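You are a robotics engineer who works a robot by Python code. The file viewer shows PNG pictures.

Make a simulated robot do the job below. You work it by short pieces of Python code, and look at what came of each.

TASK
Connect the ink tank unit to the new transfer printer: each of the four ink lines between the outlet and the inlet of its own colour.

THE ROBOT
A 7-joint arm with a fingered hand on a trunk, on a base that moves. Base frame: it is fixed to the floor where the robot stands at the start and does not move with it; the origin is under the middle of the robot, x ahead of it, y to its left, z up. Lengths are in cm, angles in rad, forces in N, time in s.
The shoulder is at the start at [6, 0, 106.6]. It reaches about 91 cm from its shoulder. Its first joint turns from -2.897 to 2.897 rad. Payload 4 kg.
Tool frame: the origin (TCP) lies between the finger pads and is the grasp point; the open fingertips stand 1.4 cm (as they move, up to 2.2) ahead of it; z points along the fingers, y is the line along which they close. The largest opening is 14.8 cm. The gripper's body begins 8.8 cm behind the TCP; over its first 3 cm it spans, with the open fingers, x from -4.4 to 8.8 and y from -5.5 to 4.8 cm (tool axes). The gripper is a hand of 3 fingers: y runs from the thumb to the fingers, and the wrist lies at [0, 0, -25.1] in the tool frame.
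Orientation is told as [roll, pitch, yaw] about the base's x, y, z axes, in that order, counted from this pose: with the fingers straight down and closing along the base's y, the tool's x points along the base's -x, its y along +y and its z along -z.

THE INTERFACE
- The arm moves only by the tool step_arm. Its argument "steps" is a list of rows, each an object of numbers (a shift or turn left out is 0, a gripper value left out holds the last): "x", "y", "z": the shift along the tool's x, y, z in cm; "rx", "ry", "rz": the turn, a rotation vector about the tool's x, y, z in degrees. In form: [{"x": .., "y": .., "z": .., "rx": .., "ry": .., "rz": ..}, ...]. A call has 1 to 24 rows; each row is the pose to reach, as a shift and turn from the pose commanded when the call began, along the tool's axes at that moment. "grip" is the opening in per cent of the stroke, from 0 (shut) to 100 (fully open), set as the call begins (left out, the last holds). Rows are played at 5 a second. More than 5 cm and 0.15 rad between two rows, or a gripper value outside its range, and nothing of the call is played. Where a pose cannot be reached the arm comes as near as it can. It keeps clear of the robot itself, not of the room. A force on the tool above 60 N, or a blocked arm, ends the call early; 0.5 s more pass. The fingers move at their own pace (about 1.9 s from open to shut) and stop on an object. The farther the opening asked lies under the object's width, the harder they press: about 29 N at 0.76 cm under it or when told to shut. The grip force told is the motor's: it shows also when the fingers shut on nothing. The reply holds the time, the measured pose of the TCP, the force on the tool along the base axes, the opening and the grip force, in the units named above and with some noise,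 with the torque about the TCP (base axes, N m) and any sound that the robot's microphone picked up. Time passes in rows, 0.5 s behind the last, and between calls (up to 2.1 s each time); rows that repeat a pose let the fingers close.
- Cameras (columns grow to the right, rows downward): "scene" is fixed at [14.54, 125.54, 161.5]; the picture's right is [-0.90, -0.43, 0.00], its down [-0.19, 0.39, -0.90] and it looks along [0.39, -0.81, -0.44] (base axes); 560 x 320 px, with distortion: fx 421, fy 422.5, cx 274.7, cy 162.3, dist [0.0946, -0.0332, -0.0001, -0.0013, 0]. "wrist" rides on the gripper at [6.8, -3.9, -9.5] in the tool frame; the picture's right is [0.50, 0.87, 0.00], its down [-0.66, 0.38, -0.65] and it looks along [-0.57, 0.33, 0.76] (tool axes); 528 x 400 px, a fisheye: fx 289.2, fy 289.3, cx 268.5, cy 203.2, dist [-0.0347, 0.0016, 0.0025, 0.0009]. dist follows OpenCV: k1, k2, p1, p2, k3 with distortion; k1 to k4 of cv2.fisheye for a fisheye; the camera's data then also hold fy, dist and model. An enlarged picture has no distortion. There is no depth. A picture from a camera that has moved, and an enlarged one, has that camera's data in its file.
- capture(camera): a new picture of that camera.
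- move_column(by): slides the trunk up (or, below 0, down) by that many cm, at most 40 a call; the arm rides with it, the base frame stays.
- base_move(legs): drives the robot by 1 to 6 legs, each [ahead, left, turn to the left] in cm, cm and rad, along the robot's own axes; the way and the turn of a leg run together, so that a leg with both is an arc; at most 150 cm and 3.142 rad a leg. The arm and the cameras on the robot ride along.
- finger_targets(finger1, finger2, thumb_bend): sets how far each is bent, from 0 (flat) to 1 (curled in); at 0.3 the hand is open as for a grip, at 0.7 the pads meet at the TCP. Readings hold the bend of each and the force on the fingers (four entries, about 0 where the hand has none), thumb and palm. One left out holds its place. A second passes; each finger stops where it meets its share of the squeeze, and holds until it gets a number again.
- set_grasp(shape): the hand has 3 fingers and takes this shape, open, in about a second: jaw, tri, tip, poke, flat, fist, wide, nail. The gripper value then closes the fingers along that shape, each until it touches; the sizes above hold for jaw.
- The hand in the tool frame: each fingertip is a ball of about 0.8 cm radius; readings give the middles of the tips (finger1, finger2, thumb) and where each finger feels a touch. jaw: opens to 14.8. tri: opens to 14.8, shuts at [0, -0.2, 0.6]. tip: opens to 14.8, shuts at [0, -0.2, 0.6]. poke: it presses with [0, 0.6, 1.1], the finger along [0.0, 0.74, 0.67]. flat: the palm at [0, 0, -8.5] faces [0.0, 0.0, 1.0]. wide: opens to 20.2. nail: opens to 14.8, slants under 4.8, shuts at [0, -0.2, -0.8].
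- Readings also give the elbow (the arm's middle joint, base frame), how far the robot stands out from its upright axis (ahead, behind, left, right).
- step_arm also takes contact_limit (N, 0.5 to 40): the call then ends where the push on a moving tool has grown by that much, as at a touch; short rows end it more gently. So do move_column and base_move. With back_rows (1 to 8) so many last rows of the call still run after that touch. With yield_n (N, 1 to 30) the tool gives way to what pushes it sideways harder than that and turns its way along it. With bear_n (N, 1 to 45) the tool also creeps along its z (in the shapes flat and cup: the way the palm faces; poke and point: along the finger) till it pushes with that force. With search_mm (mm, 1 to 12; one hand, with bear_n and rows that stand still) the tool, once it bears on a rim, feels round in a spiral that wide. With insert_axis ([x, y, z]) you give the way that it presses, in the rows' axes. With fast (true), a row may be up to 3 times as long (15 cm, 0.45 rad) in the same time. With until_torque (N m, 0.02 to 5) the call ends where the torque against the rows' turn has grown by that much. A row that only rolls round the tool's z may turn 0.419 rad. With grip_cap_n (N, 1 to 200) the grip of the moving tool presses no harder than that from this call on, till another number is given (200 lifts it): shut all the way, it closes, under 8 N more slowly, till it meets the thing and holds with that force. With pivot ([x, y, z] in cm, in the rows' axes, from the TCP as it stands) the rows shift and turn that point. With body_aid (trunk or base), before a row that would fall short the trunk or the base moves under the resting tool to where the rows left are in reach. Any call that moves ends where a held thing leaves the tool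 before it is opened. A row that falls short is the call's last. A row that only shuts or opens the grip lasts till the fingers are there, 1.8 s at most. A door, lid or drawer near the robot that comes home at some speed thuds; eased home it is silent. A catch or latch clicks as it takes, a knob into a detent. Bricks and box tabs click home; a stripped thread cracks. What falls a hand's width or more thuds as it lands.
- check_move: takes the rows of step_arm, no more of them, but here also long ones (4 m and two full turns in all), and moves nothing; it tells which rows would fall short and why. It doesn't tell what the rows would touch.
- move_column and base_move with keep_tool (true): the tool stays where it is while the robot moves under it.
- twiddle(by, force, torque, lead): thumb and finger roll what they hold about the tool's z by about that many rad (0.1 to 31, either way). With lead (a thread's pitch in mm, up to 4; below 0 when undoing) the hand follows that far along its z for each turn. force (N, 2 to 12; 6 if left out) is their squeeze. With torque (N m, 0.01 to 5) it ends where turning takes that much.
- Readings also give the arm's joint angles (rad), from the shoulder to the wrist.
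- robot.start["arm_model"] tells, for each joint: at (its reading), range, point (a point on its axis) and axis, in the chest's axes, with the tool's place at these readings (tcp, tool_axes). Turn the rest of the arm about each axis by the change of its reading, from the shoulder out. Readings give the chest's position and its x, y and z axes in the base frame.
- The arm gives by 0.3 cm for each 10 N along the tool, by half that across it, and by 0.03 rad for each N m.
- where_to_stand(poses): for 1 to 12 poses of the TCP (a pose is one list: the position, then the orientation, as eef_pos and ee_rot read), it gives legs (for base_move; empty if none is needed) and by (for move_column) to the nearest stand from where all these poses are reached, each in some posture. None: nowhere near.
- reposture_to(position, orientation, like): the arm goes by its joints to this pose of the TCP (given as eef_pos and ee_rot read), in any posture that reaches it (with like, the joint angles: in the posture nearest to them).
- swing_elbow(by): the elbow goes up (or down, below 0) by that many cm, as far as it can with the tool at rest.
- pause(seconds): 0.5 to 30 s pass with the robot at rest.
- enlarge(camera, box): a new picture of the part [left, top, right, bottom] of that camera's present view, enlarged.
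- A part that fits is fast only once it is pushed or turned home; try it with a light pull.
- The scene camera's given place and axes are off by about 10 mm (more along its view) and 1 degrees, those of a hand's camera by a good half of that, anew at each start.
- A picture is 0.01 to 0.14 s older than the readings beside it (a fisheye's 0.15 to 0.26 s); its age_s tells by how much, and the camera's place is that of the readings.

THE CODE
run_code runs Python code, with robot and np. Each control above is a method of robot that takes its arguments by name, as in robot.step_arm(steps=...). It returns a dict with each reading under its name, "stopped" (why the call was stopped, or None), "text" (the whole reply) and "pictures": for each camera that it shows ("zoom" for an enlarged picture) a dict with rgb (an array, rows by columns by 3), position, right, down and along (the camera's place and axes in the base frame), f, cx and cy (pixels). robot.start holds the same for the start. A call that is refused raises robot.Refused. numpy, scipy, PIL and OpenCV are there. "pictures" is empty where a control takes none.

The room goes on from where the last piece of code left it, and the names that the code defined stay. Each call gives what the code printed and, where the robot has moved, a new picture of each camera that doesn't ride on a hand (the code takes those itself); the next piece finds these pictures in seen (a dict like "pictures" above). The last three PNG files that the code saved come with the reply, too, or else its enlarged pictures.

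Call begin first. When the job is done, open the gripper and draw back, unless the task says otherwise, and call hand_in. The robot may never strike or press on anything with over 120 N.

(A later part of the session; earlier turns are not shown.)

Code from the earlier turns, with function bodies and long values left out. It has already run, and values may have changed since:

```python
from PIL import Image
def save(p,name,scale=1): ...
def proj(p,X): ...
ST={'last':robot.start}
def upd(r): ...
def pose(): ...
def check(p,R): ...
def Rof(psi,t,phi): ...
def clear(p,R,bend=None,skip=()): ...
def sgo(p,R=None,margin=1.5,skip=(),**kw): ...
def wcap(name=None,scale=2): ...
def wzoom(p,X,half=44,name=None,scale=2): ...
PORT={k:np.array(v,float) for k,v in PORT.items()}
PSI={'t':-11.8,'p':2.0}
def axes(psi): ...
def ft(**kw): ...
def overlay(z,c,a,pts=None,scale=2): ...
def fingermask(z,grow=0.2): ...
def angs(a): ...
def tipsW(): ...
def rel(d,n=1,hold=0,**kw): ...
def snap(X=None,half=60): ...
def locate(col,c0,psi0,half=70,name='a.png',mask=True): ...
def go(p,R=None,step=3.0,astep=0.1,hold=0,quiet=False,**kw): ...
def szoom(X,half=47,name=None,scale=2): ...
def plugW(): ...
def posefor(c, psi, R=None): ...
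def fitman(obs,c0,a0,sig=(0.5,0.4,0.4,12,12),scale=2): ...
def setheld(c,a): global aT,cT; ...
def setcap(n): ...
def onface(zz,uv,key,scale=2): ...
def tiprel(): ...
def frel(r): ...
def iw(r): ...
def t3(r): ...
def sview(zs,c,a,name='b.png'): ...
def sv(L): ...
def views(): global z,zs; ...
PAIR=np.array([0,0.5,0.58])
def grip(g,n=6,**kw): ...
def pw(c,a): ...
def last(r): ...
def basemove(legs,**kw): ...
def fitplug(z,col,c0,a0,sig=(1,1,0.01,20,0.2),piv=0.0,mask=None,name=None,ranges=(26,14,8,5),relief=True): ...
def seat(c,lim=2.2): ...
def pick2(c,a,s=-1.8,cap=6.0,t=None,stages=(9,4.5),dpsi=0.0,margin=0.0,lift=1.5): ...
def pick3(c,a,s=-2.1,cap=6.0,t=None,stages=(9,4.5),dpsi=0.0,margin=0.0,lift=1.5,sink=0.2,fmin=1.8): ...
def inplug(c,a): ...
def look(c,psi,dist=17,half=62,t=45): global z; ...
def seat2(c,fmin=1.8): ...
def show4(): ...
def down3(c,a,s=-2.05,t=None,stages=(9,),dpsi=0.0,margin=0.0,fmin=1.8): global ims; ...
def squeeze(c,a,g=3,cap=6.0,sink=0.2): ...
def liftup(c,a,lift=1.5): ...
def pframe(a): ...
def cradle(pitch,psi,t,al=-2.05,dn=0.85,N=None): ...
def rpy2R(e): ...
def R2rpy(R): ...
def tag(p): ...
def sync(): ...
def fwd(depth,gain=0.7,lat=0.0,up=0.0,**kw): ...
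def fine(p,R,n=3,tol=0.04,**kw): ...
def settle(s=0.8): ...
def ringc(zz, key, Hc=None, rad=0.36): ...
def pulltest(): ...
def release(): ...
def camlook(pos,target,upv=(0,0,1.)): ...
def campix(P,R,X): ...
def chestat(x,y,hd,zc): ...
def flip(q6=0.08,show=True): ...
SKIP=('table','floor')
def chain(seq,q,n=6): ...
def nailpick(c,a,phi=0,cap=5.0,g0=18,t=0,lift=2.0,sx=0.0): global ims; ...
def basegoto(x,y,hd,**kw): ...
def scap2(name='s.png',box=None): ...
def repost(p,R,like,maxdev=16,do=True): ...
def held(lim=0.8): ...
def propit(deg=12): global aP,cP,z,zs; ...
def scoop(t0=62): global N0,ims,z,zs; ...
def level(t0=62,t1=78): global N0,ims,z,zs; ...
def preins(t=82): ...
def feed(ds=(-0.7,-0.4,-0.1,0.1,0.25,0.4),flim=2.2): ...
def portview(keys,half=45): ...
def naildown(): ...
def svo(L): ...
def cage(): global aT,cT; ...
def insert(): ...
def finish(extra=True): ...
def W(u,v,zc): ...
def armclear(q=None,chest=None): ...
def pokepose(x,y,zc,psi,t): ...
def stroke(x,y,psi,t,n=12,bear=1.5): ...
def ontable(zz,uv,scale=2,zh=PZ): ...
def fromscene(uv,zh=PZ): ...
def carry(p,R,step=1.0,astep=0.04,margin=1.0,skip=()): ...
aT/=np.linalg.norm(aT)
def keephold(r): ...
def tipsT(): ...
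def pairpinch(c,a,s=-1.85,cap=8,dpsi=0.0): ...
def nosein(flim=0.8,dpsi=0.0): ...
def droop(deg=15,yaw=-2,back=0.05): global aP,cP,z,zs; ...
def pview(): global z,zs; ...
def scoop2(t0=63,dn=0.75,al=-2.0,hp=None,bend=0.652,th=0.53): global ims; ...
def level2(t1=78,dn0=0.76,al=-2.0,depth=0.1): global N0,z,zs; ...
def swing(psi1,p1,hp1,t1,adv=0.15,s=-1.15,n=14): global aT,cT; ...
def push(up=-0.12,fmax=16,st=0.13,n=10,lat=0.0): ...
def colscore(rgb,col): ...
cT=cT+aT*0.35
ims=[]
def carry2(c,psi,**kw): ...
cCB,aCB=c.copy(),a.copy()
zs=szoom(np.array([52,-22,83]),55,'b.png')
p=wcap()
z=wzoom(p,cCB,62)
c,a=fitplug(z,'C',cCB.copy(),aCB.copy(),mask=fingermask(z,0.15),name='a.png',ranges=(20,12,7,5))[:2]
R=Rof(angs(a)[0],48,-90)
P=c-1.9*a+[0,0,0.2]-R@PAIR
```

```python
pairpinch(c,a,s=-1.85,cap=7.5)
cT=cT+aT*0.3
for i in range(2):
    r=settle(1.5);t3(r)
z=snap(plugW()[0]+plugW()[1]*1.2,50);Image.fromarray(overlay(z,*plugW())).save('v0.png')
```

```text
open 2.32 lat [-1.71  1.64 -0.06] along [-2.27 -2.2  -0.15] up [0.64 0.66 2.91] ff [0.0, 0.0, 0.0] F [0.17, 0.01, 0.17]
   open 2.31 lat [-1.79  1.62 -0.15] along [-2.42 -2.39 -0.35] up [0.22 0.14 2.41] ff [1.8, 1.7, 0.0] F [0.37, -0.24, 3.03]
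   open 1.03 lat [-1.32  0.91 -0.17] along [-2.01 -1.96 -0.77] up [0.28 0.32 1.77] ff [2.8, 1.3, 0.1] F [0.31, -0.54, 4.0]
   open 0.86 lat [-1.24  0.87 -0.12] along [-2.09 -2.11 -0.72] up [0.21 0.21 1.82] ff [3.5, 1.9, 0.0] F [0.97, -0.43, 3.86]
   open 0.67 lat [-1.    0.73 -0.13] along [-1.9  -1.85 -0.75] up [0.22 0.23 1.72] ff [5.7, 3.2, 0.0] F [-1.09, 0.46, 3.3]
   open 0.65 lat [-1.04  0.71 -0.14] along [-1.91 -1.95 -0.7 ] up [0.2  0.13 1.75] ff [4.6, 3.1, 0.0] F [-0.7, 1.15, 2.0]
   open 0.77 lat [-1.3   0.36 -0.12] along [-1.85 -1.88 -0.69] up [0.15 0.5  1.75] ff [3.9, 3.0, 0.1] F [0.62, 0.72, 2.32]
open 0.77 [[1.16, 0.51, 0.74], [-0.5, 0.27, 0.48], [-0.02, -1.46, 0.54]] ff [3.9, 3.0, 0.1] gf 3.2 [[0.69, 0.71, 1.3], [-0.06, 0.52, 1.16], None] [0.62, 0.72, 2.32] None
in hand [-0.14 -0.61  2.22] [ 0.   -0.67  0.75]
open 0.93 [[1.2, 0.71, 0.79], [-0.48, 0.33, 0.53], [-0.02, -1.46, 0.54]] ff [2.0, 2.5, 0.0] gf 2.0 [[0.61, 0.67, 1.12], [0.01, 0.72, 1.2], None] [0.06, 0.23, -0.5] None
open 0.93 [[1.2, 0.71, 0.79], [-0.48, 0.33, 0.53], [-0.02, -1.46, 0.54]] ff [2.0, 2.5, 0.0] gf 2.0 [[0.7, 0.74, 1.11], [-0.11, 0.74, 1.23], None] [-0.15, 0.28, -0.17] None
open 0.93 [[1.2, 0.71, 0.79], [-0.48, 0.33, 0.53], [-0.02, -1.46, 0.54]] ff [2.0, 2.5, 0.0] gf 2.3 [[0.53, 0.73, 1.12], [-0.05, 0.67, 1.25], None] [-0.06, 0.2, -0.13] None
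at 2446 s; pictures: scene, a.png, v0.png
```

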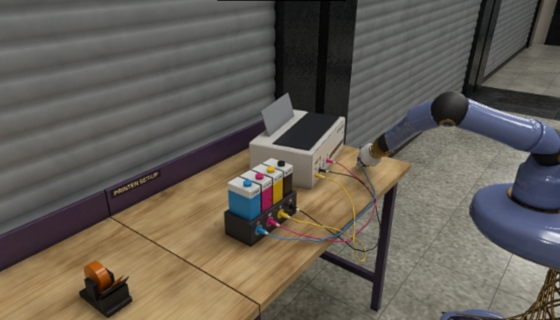

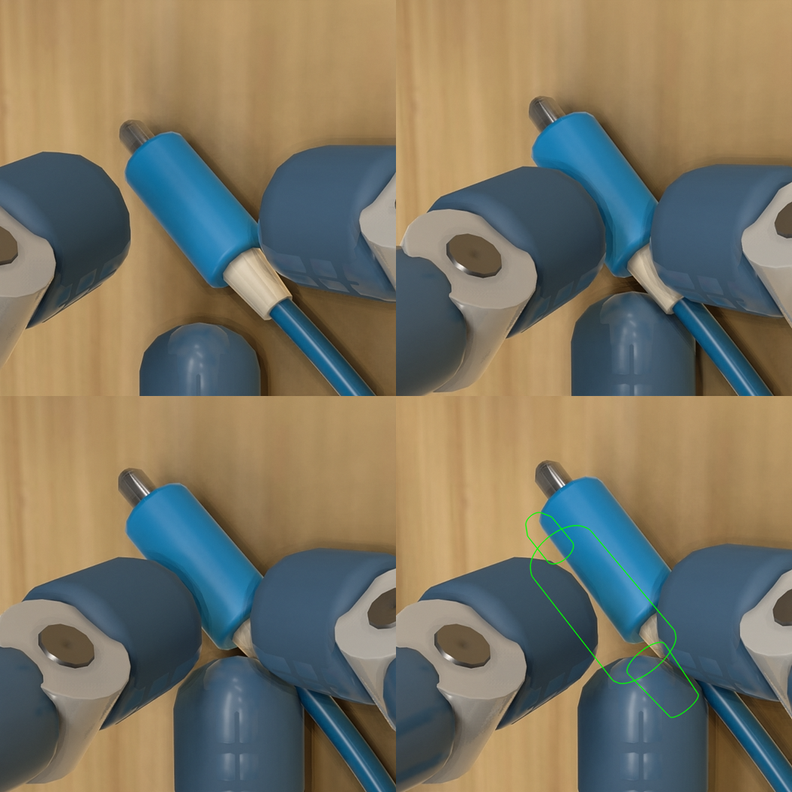

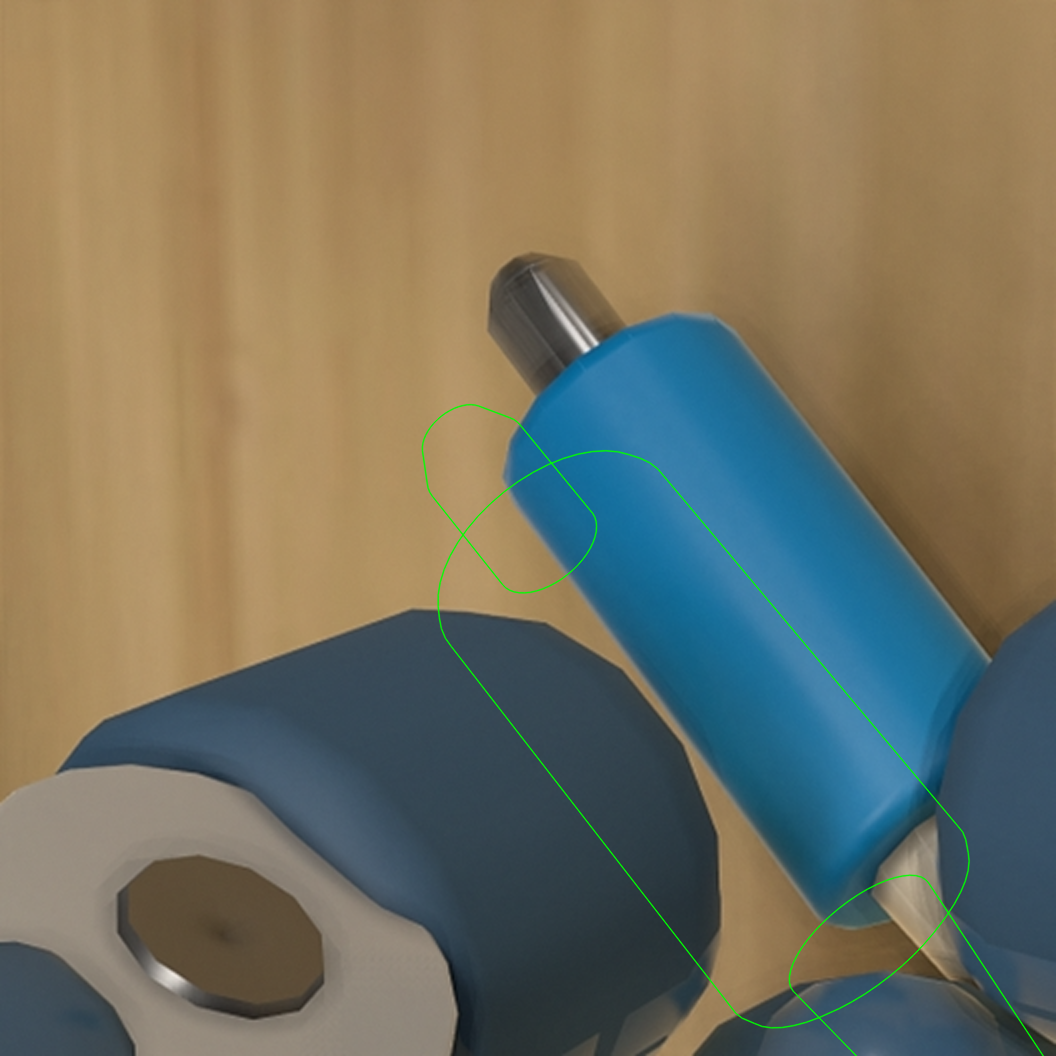

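```python
r=rel([0,0,-0.9],n=4,contact_limit=2.0);grip(16,5,grip_cap_n=200);rel([0,0,3],n=3)
look(c,angs(a)[0],t=48)
c,a=locate('C',c,angs(a)[0],half=62,name='v0.png',mask=True)[:2];print(c,angs(a))
def pairpinch(c,a,s=-1.85,cap=7.5,dpsi=0.0):
    down3(c,a,s=s,t=48,stages=(7,),fmin=2.0,dpsi=dpsi)
    lat=np.cross([0,0,1.],a);T=tipsW()[:2].mean(0)-c;e=-(T@lat)*lat+(-1.98-T@a)*a
    if np.linalg.norm(e)>0.1:
        rel(e+[0,0,0.25],n=2,hold=1);sync();seat2(c,2.0);pw(c,a)
    setcap(cap)
    r=ft(finger1=0.685,finger2=0.685,thumb_bend=0.655);r=settle(0.5);pw(c,a)
    if r['mean force'][2]<1.5: seat2(c,2.0);pw(c,a)
    r=ft(finger1=0.70,finger2=0.70);r=settle(0.5);pw(c,a)
    if r['mean force'][2]>0.8: rel([0,0,0.05*r['mean force'][2]],n=2);settle(0.5);pw(c,a)
    r=ft(finger1=0.72,finger2=0.72);r=settle(0.6);pw(c,a);t3(r);ims.append(snap(c,70)['rgb'])
    liftup(c,a,1.2)
pairpinch(c,a,s=-1.8)
```

```text
fit [ 53.15 -30.95  82.7 ] [-55.94  -0.  ] dx [-0.19 -0.04 -0.    4.99 -0.  ] n [100, 21] med 1.25
[ 53.15 -30.95  82.7 ] [-55.94  -0.  ]
   open 2.41 lat [-1.49  2.    0.15] along [-2.15 -2.09 -0.05] up [0.49 0.51 2.79] ff [0.0, 0.1, 0.0] F [0.04, -0.07, 0.03]
   open 2.37 lat [-1.55  1.88  0.14] along [-1.92 -2.08  0.1 ] up [0.4  0.22 2.49] ff [1.6, 0.7, 0.0] F [0.06, 0.03, 2.01]
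   open 0.98 lat [-0.98  1.29  0.11] along [-1.65 -1.69 -0.43] up [0.17 0.14 1.58] ff [1.6, 1.4, 0.0] F [0.62, -0.96, 2.57]
   open 1.02 lat [-1.05  1.14 -0.04] along [-2.11 -2.02 -0.8 ] up [0.18 0.38 1.67] ff [1.8, 1.2, 0.1] F [0.54, -0.47, 2.77]
   open 0.92 lat [-1.01  1.04  0.07] along [-1.95 -2.   -0.51] up [0.38 0.25 1.9 ] ff [1.6, 1.3, 0.0] F [-0.37, 0.3, 0.79]
   open 1.11 lat [-0.97  1.2   0.2 ] along [-2.07 -2.14 -0.48] up [0.15 0.22 1.92] ff [2.1, 2.3, 0.0] F [0.99, -1.01, 3.83]
   open 0.87 lat [-0.72  1.07  0.21] along [-1.99 -1.91 -0.54] up [0.19 0.25 1.86] ff [3.2, 4.7, 0.0] F [-0.19, 0.35, 2.44]
   open 0.94 lat [-0.75  1.04  0.19] along [-1.86 -1.71 -0.41] up [0.33 0.3  1.99] ff [2.8, 3.5, 0.0] F [0.23, -0.23, 0.86]
   open 0.82 lat [-0.78  0.9   0.19] along [-1.74 -1.74 -0.41] up [0.43 0.31 1.97] ff [3.3, 3.4, 0.0] F [-0.52, -0.2, -0.16]
open 0.82 [[0.92, 0.35, 0.67], [-0.76, 0.43, 0.75], [-0.04, -1.69, 0.63]] ff [3.3, 3.4, 0.0] gf 2.7 [[0.28, 0.57, 0.76], [-0.31, 0.63, 0.81], None] [-0.52, -0.2, -0.16] None
in hand [ 0.15 -0.5   2.25] [ 0.   -0.67  0.74]
open 0.83 [[0.87, 0.53, 0.69], [-0.76, 0.43, 0.75], [-0.04, -1.69, 0.63]] ff [3.3, 3.4, 0.1] gf 3.3 [[0.37, 0.65, 0.8], [-0.21, 0.58, 0.89], None] [-0.1, 0.15, -0.27] None
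at 2479 s; pictures: scene, v1.png, v0.png, a.png
```

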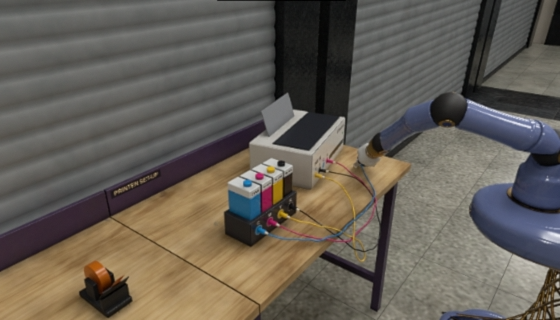

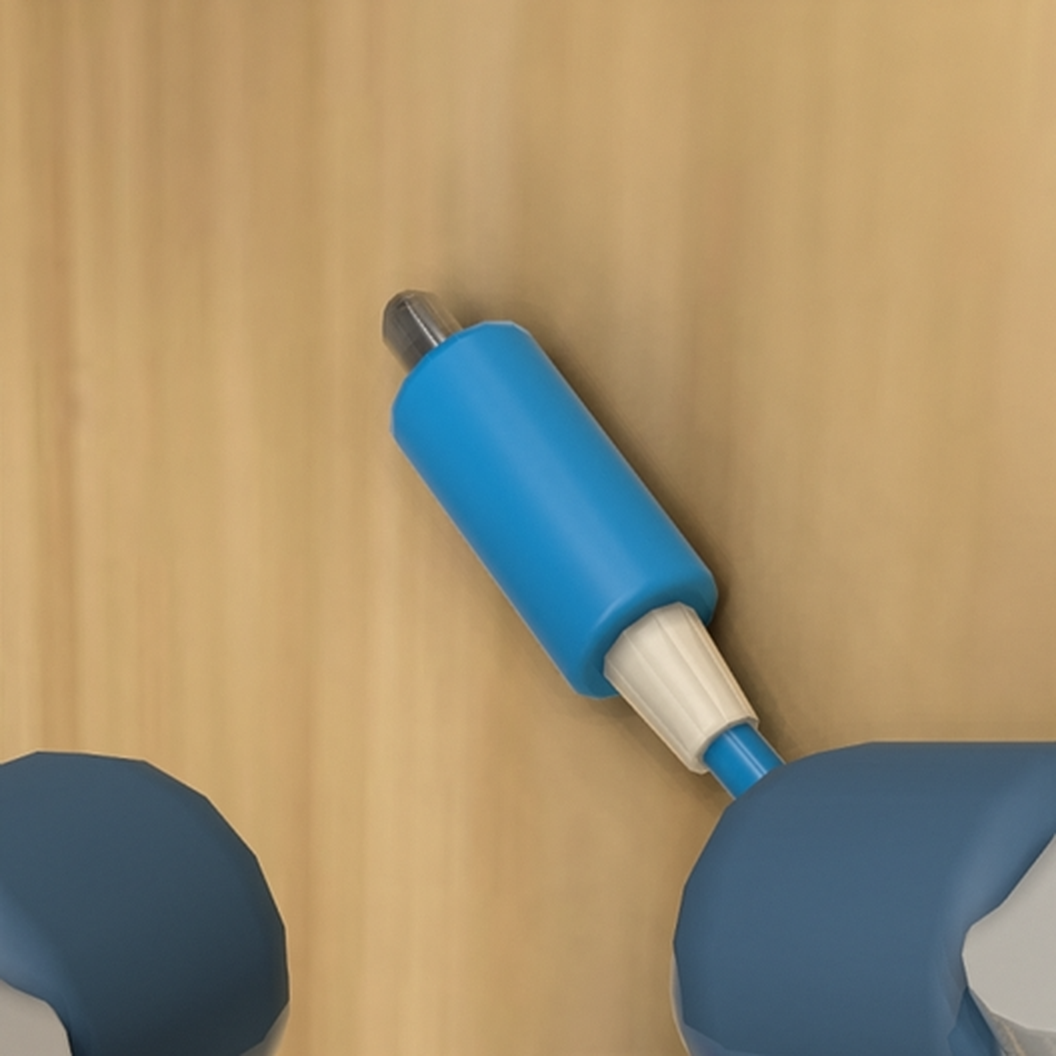

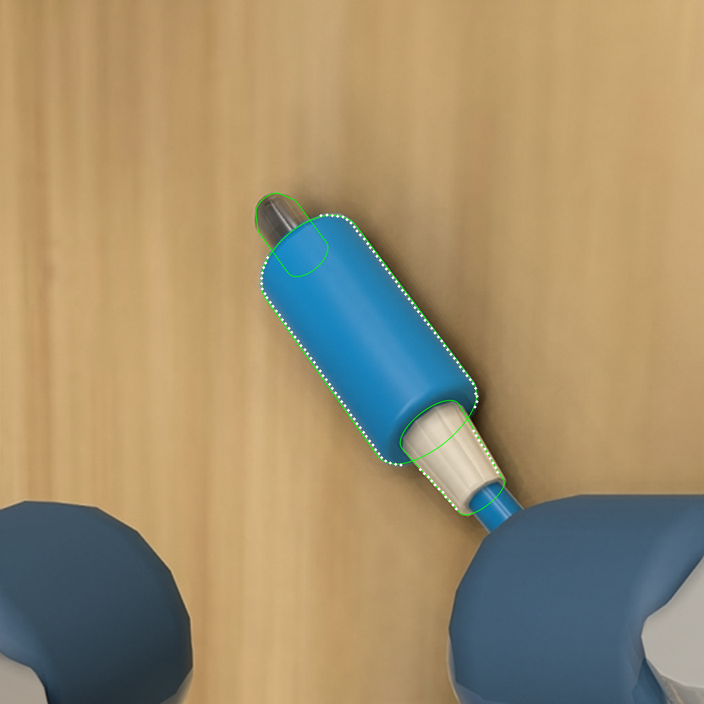

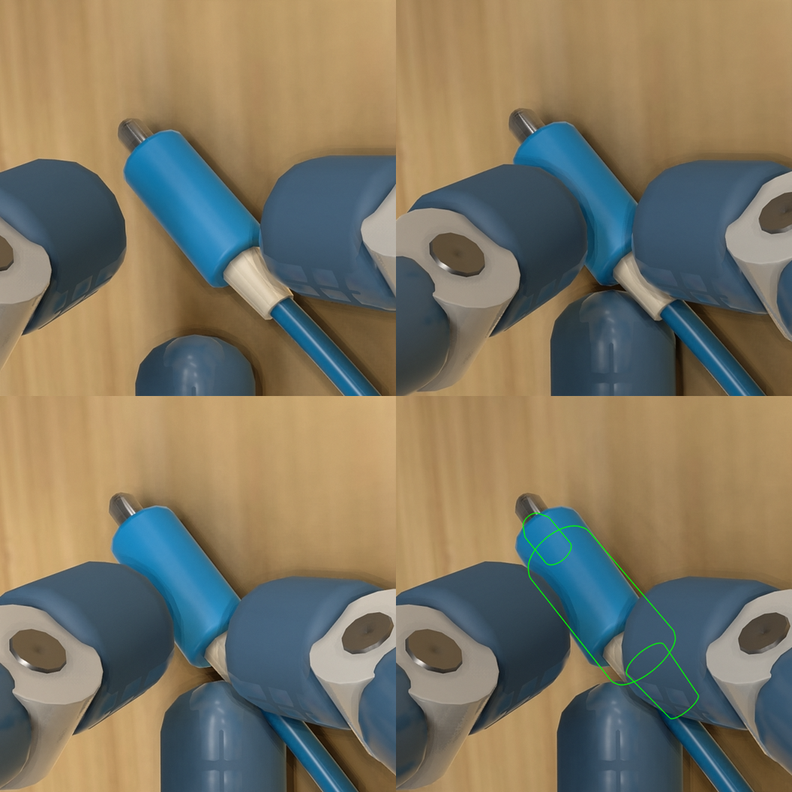

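```python
cT=cT+aT*0.35
KEY='pC';H=PORT[KEY].copy();n_,l_,u_=axes(PSI['p'])
carry2([54.5,-29,86],-38)
carry2([57,-26,89.3],-15)
carry2([59.3,-17.3,89.3],0)
Pn,Rn=posefor(H-n_*(2.23+1.5),PSI['p']+2);print(check(Pn,Rn)[:40],clear(Pn,Rn))
r=go(Pn,Rn,step=0.4,astep=0.03,hold=3,quiet=True,contact_limit=3.0);t3(settle(0.6));views();print(plugW(),angs(plugW()[1]),r['joint angles'])
zq=szoom(np.array([54,-15,84]),55,'a.png')
```

```text
open 0.83 [[0.87, 0.53, 0.69], [-0.76, 0.43, 0.75], [-0.04, -1.69, 0.63]] ff [3.3, 3.3, 0.1] gf 3.5 [[0.28, 0.58, 0.84], [-0.32, 0.59, 0.87], None] None None
open 0.83 [[0.81, 0.52, 0.7], [-0.76, 0.43, 0.75], [-0.04, -1.69, 0.63]] ff [3.4, 3.2, 0.0] gf 3.6 [[0.27, 0.54, 0.82], [-0.24, 0.54, 0.92], None] None None
open 0.85 [[0.81, 0.52, 0.7], [-0.76, 0.43, 0.75], [-0.04, -1.69, 0.63]] ff [3.3, 3.3, 0.0] gf 3.4 [[0.35, 0.66, 0.94], [-0.29, 0.54, 0.84], None] None None
every row is in reach
fingertips at the  (3.96, 'table', 11)
open 0.85 [[0.81, 0.52, 0.7], [-0.76, 0.43, 0.75], [-0.04, -1.69, 0.63]] ff [3.2, 3.2, 0.1] gf 3.4 [[0.3, 0.55, 0.9], [-0.34, 0.57, 0.84], None] [0.36, -0.29, -0.08] None
(array([ 59.98, -17.12,  86.41]), array([1.  , 0.07, 0.  ])) [3.87 0.01] [-0.461, 1.005, -0.792, 1.817, -0.834, -0.688, -1.979]
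at 2491 s; pictures: scene, v0.png, b.png, a.png
```

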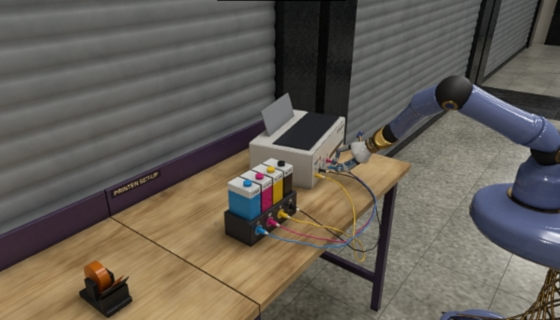

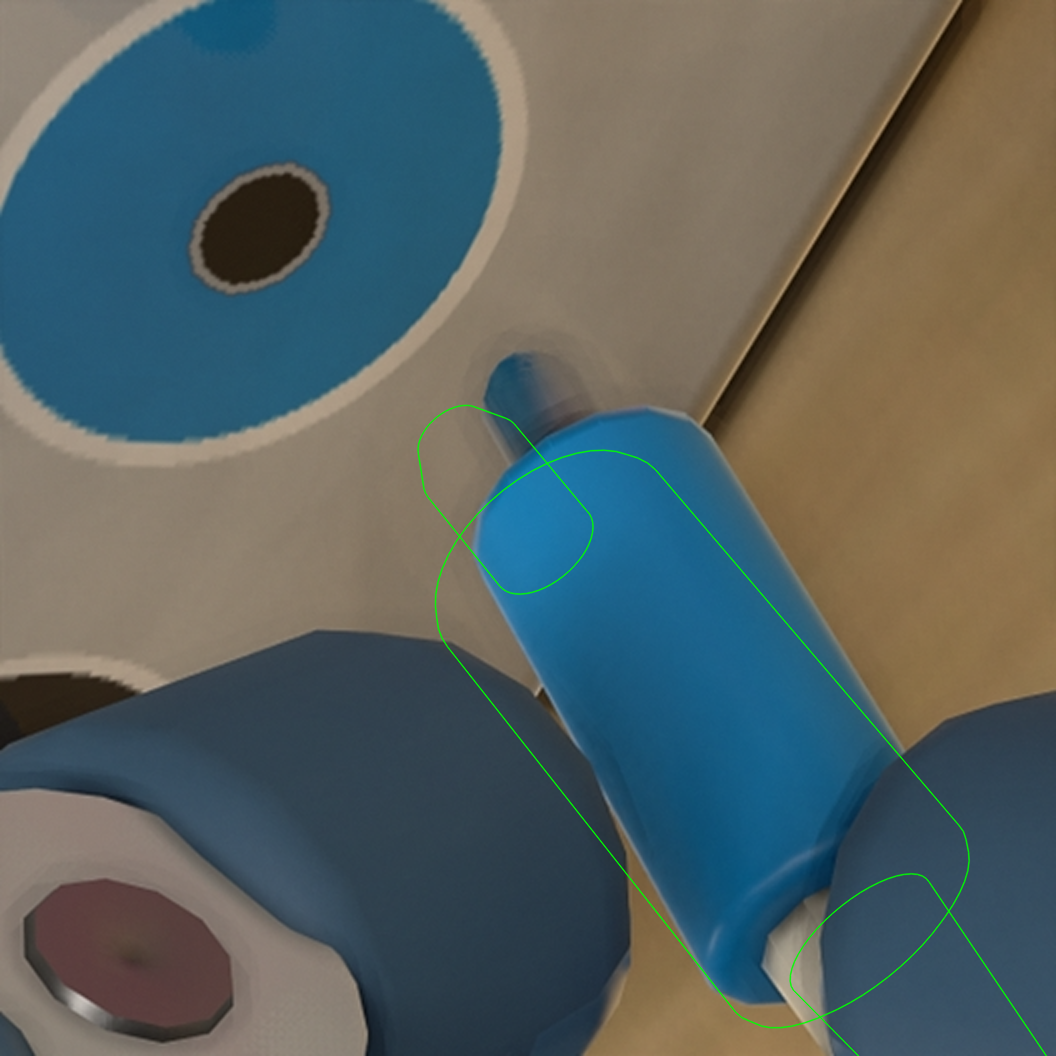

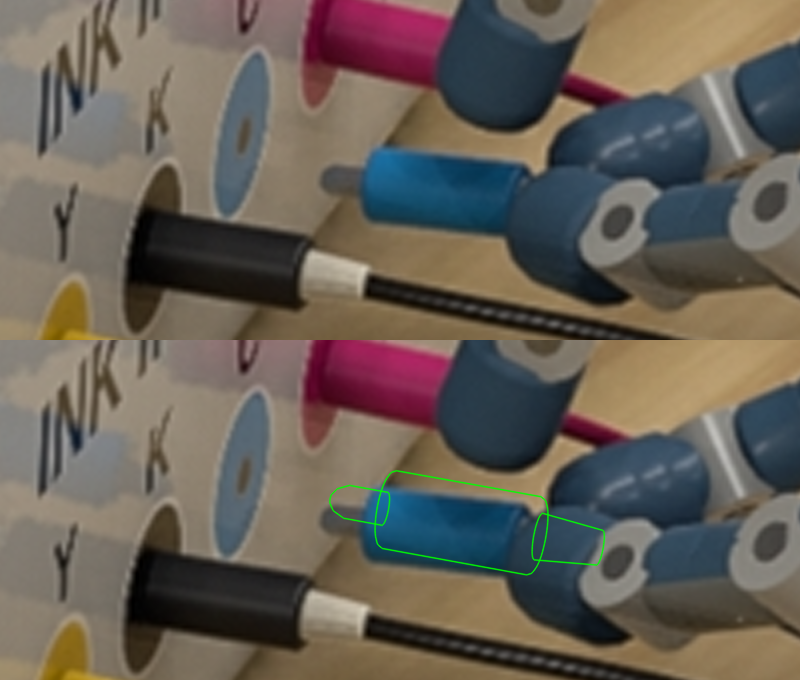

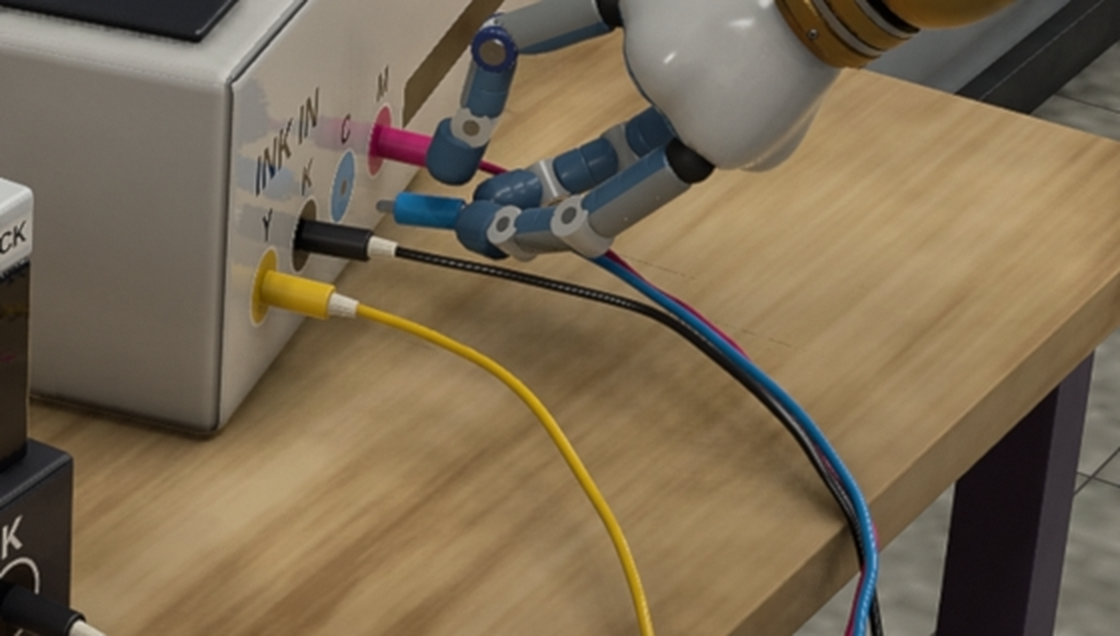

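```python
import inspect
print(KEY,H)
H=onface(z,(259,229),KEY);print(H,PORT[KEY])
off=(proj(zs,[H])[0]+.5)*2-.5-sv([(244,135)])[0];print(off)
c,a=fitman([(z,'B',[(475,545),(482,510),(505,470),(600,413),(645,408),(688,415),(715,440),(800,580),(898,740),(540,685),(625,840),(708,985)],1),
 (z,'P',[(484,398),(495,365),(520,352),(555,358),(597,410),(515,455)],1),
 (zs,'B',svo([(377,148),(450,156),(520,165),(362,200),(368,220),(440,228),(503,234)]),1),
 (zs,'P',svo([(321,180),(340,166),(340,195)]),1)],*plugW(),sig=(0.3,0.5,0.5,10,10))
setheld(c,a);print(tiprel())
Image.fromarray(overlay(z,c,a)).save('v0.png');sview(zs,c,a)
```

```text
pC [ 63.71 -16.85  86.52]
[ 63.71 -16.88  86.59] [ 63.71 -16.85  86.52]
[ 0.07 -1.06]
fit [ 60.17 -17.16  86.23] [-1.48 -6.63] dx [ 0.18  0.05 -0.19  5.34 -6.67] rms 1.56 sd [0.02 0.02 0.02 0.46 0.5 ]
in hand [ 0.2  -0.71  2.77] [ 0.1  -0.57  0.81]
[-1.34 -0.29 -0.62]
at 2491 s; pictures: v0.png, b.png
```

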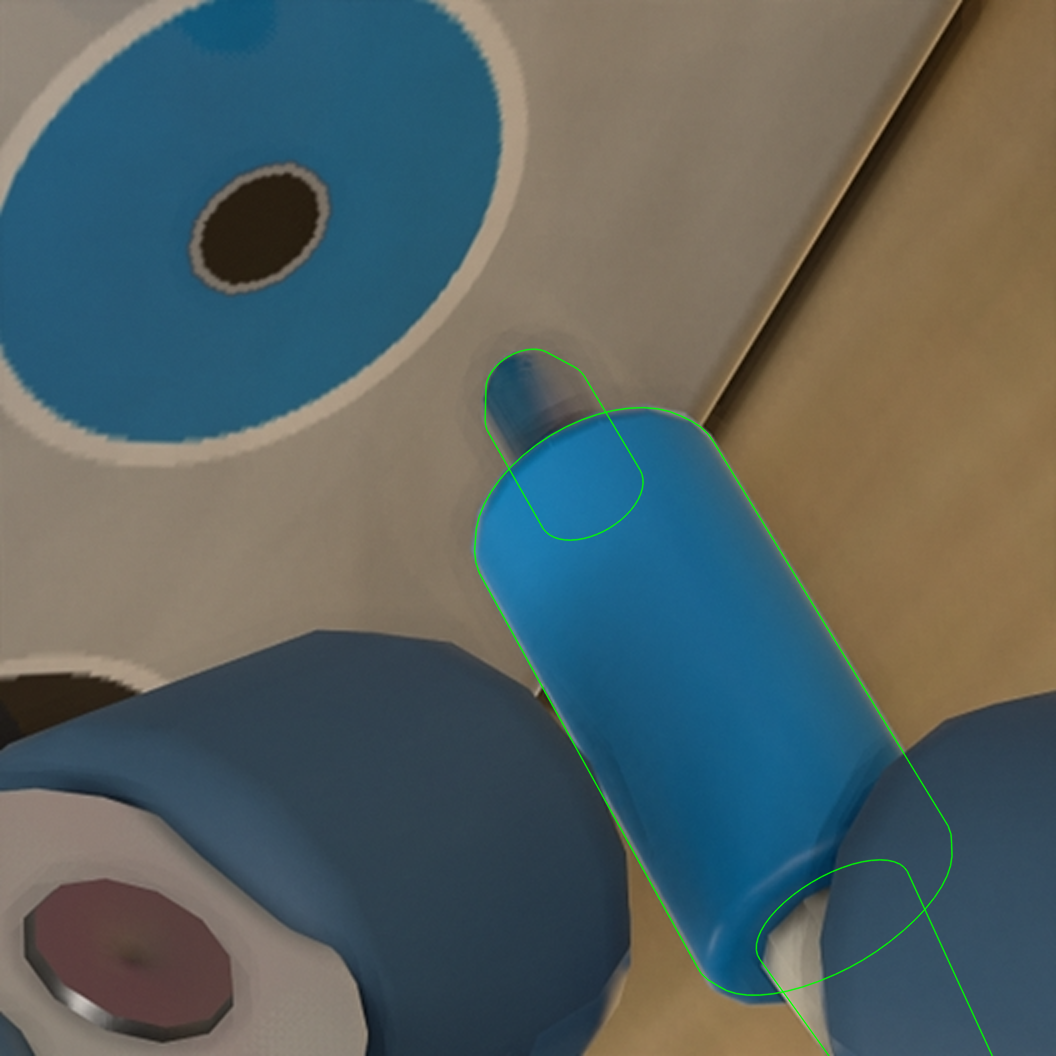

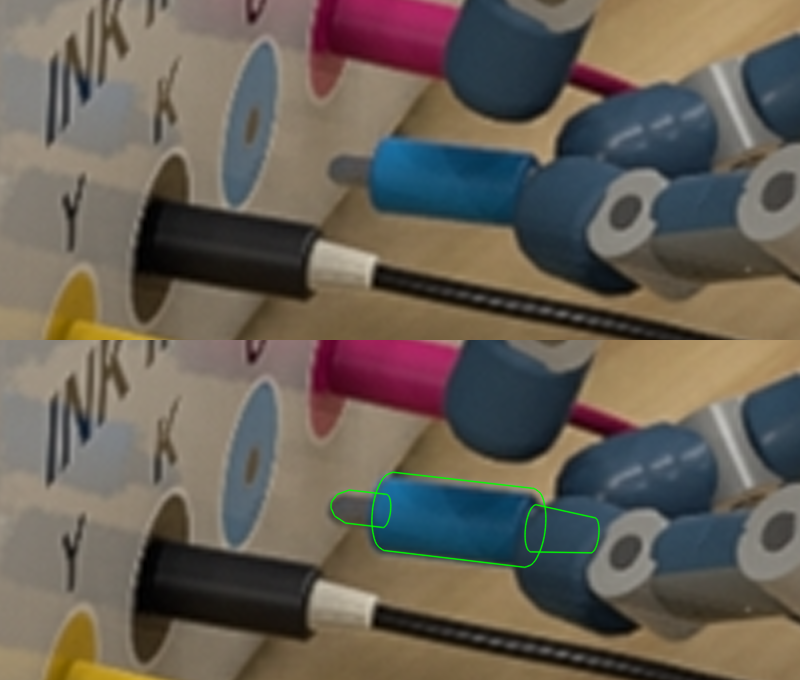

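```python
P,R=pose();print(P,angs(R[:,2]),R)
nn=axes(PSI['p'])[0]
for dp in (0,-3,-5,3):
    P_,R_=posefor(H-nn*(2.23+0.8),PSI['p']+dp);print(dp,P_,angs(R_[:,2]),angs(R_@aT),clear(P_,R_))
```

```text
[ 57.62 -17.14  87.55] [  4.07 -41.89] [[ 0.07 -0.67  0.74]
 [-1.   -0.05  0.05]
 [ 0.   -0.74 -0.67]]
0 [ 58.   -17.1   87.61] [  6.78 -35.29] [1.72 0.  ] (3.89, 'table', 11)
-3 [ 58.   -16.96  87.61] [  3.78 -35.29] [-1.28  0.  ] (3.89, 'table', 11)
-5 [ 58.   -16.87  87.61] [  1.78 -35.29] [-3.28 -0.  ] (3.89, 'table', 11)
3 [ 58.01 -17.24  87.61] [  9.78 -35.29] [4.72 0.  ] (3.89, 'table', 11)
at 2491 s; pictures: none, as the robot has not moved
```

```python
nosein(0.9,dpsi=-3)
```

```text
tip [-0.59 -0.1  -0.07] F [ 0.17  0.49 -0.07] ff [3.3, 3.2, 0.0] [[0.81, 0.52, 0.7], [-0.04, -1.69, 0.63]] None []
tip [-0.7   0.    0.13] F [-0.13  0.34 -0.12] ff [3.3, 3.1, 0.0] [[0.81, 0.52, 0.7], [-0.04, -1.69, 0.63]] None []
tip [-0.15 -0.09 -0.01] F [-0.25  0.05 -0.62] ff [3.2, 3.2, 0.0] [[0.81, 0.52, 0.7], [-0.04, -1.69, 0.63]] None []
tip [ 0.04 -0.02 -0.  ] F [-0.25  0.29 -0.08] ff [3.2, 3.4, 0.1] [[0.81, 0.52, 0.7], [-0.04, -1.69, 0.63]] None []
tip [0.05 0.03 0.21] F [-1.63 -0.13 -0.15] ff [3.3, 3.6, 0.1] [[0.81, 0.52, 0.7], [-0.04, -1.69, 0.63]] None []
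at 2498 s; pictures: scene, v0.png, b.png
```

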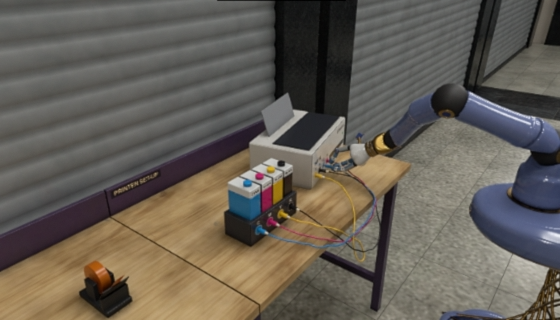

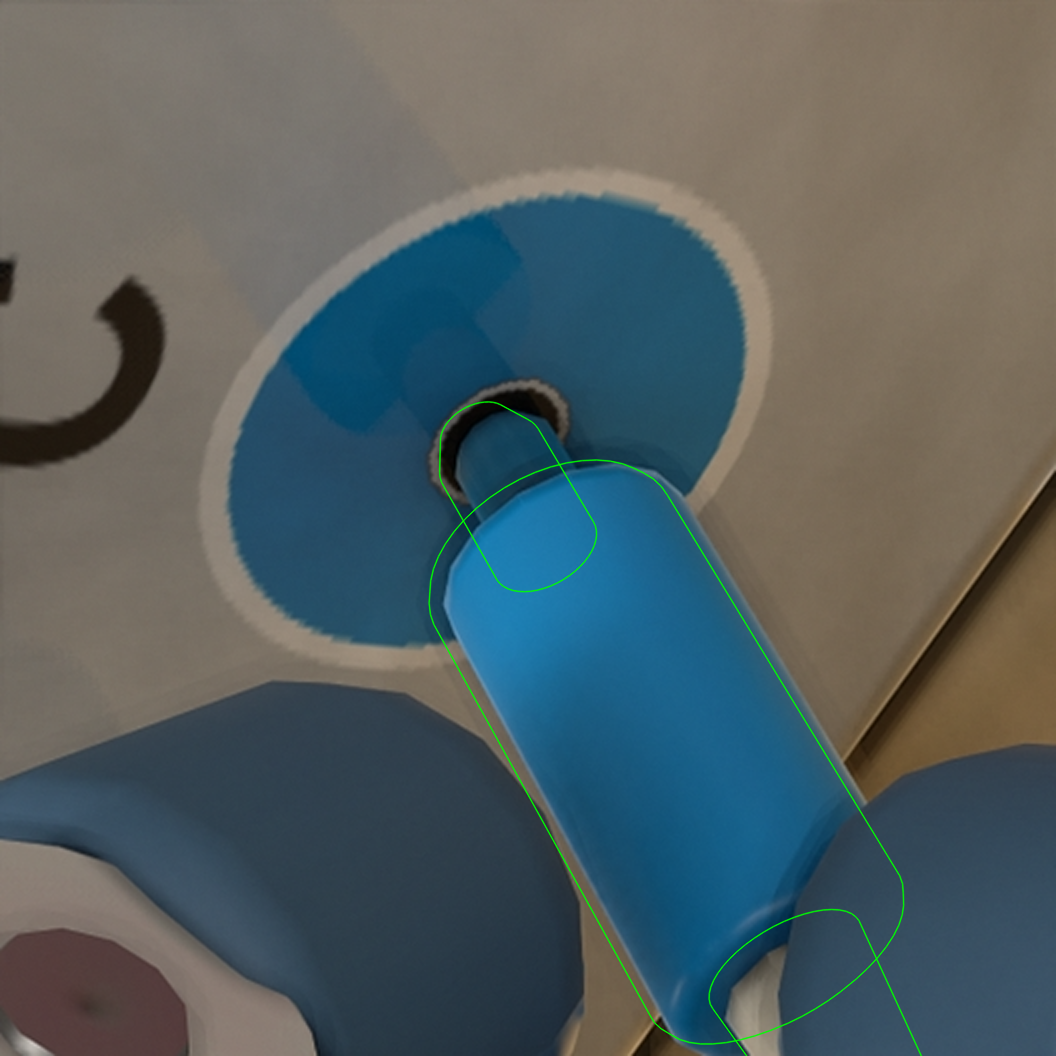

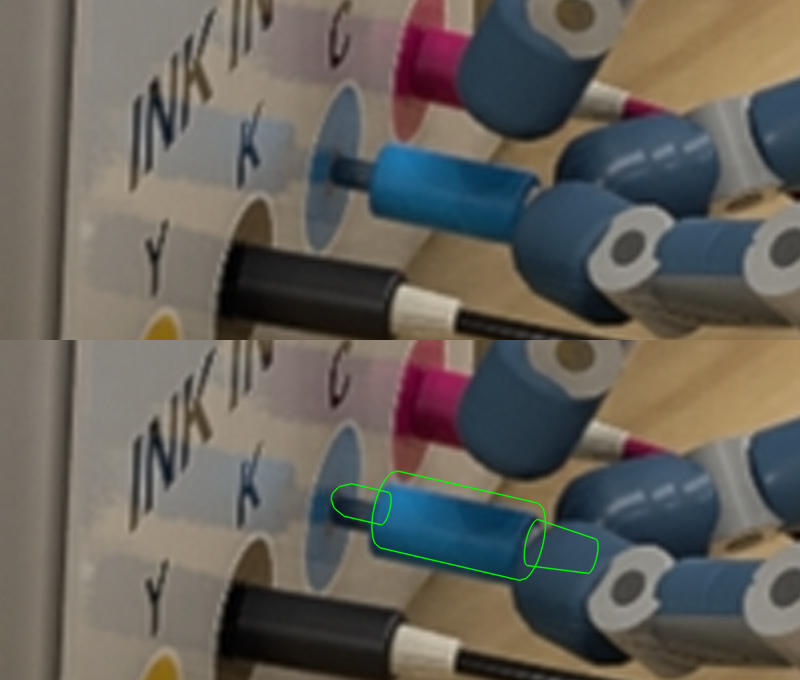

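```python
r=settle(0.5);iw(r)
r=fwd(tiprel()[0]+0.08,gain=0.3,up=0.0)
settle(0.5);views()
```

```text
tip [0.05 0.03 0.21] F [-1.69  0.59 -0.01] ff [3.4, 3.5, 0.1] [[0.81, 0.52, 0.7], [-0.04, -1.69, 0.63]] None []
tip [0.26 0.12 0.05] F [-1.97  0.52 -0.32] ff [3.6, 3.8, 0.0] [[0.81, 0.52, 0.7], [-0.04, -1.69, 0.63]] None []
at 2500 s; pictures: scene, v0.png, b.png
```

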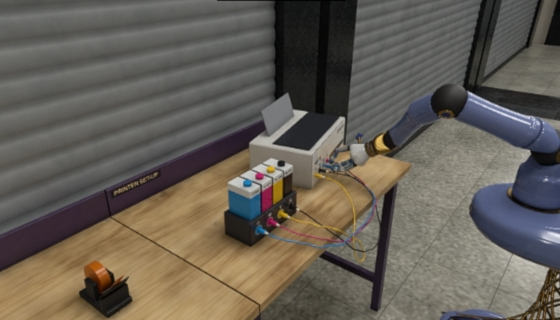

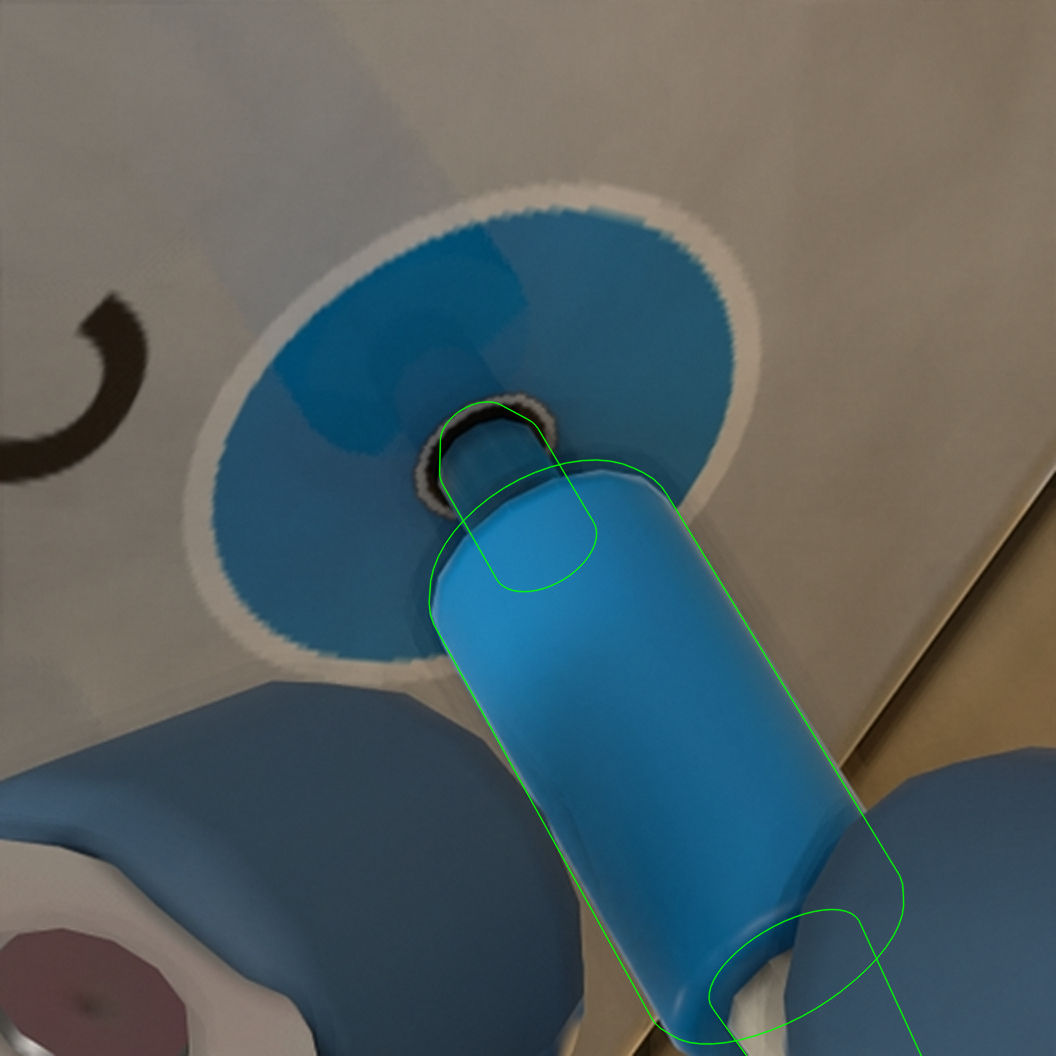

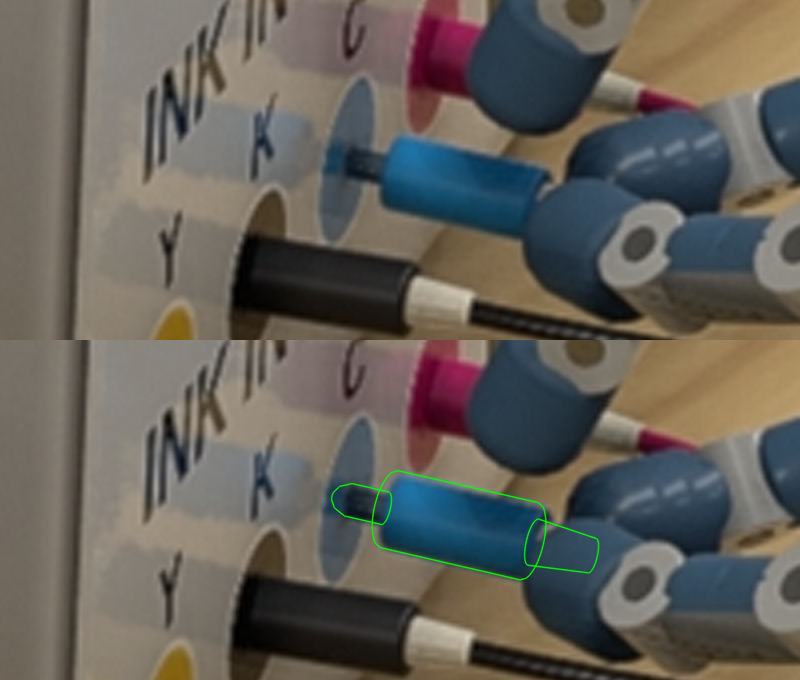

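```python
c,a=plugW();setheld(c-a*0.13,a)
droop(16,yaw=0,back=0)
```

```text
in hand [ 0.19 -0.64  2.67] [ 0.1  -0.57  0.81]
clear (1.78, 'table', 14)
open 0.87 [[0.81, 0.52, 0.7], [-0.76, 0.43, 0.75], [-0.04, -1.69, 0.63]] ff [3.2, 3.3, 0.1] gf 3.5 [[0.27, 0.64, 0.92], [-0.32, 0.62, 0.89], None] [-0.43, -0.43, 0.77] None
tips in plug frame: along [-2.2  -2.26 -1.07] lat [-0.86  0.71  0.08] up [0.23 0.28 2.08]
[-1.59 15.86]
at 2503 s; pictures: scene, v0.png, b.png
```

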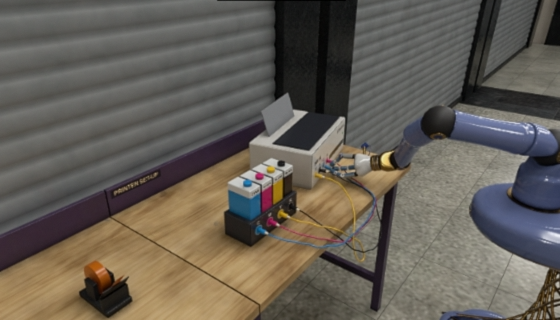

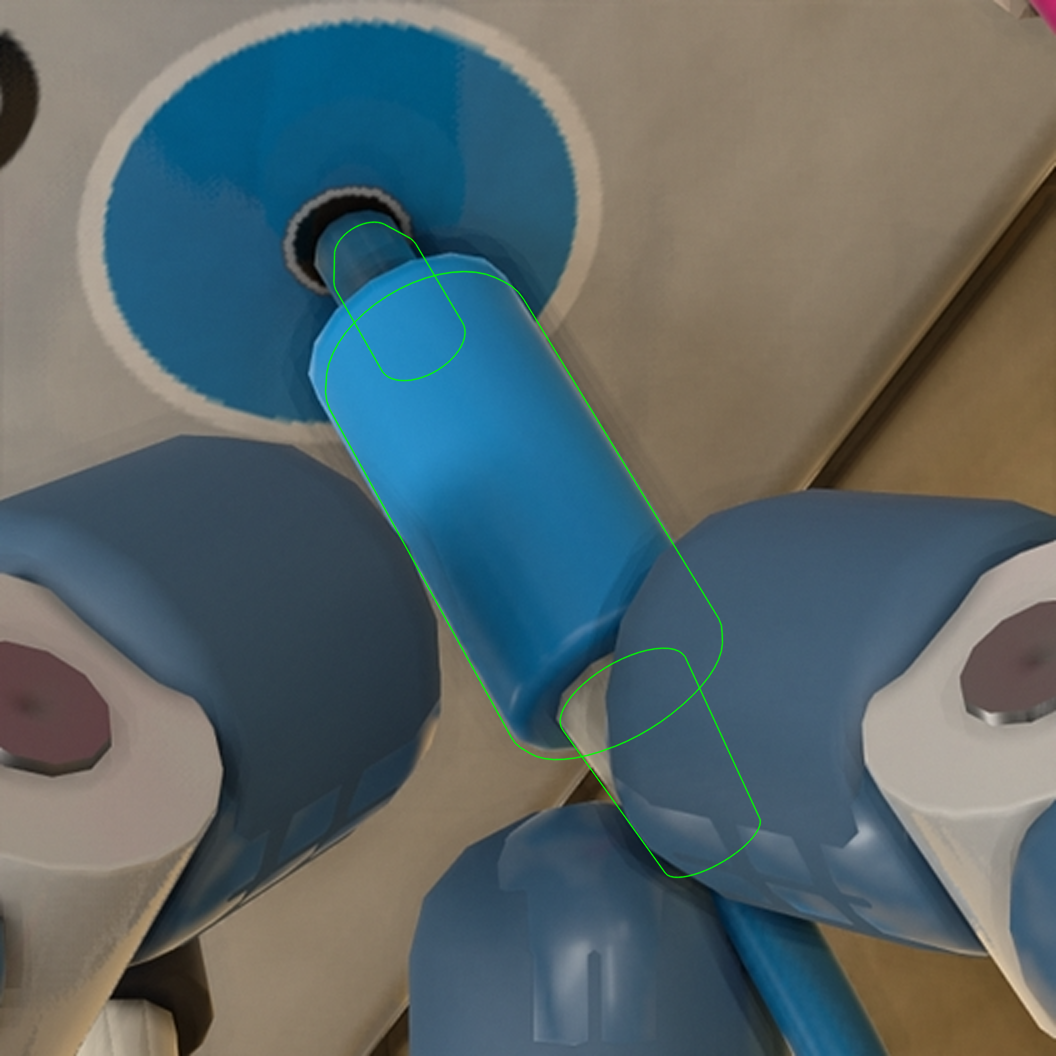

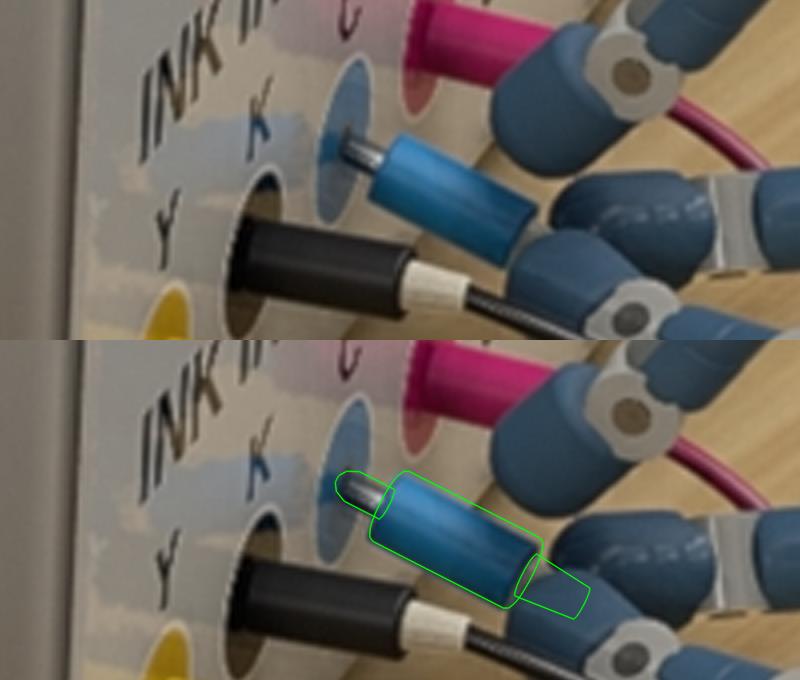

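```python
r=rel(nn*0.10,n=2,hold=3);r=settle(0.5);t3(r);print(frel(r));pview()
```

```text
open 0.87 [[0.81, 0.52, 0.7], [-0.76, 0.43, 0.75], [-0.04, -1.69, 0.63]] ff [3.6, 3.6, 0.0] gf 3.3 [[0.28, 0.65, 0.84], [-0.32, 0.58, 0.91], None] [-1.83, 0.18, 0.23] None
[-1.82  0.23  0.23]
at 2505 s; pictures: scene, v0.png, b.png
```

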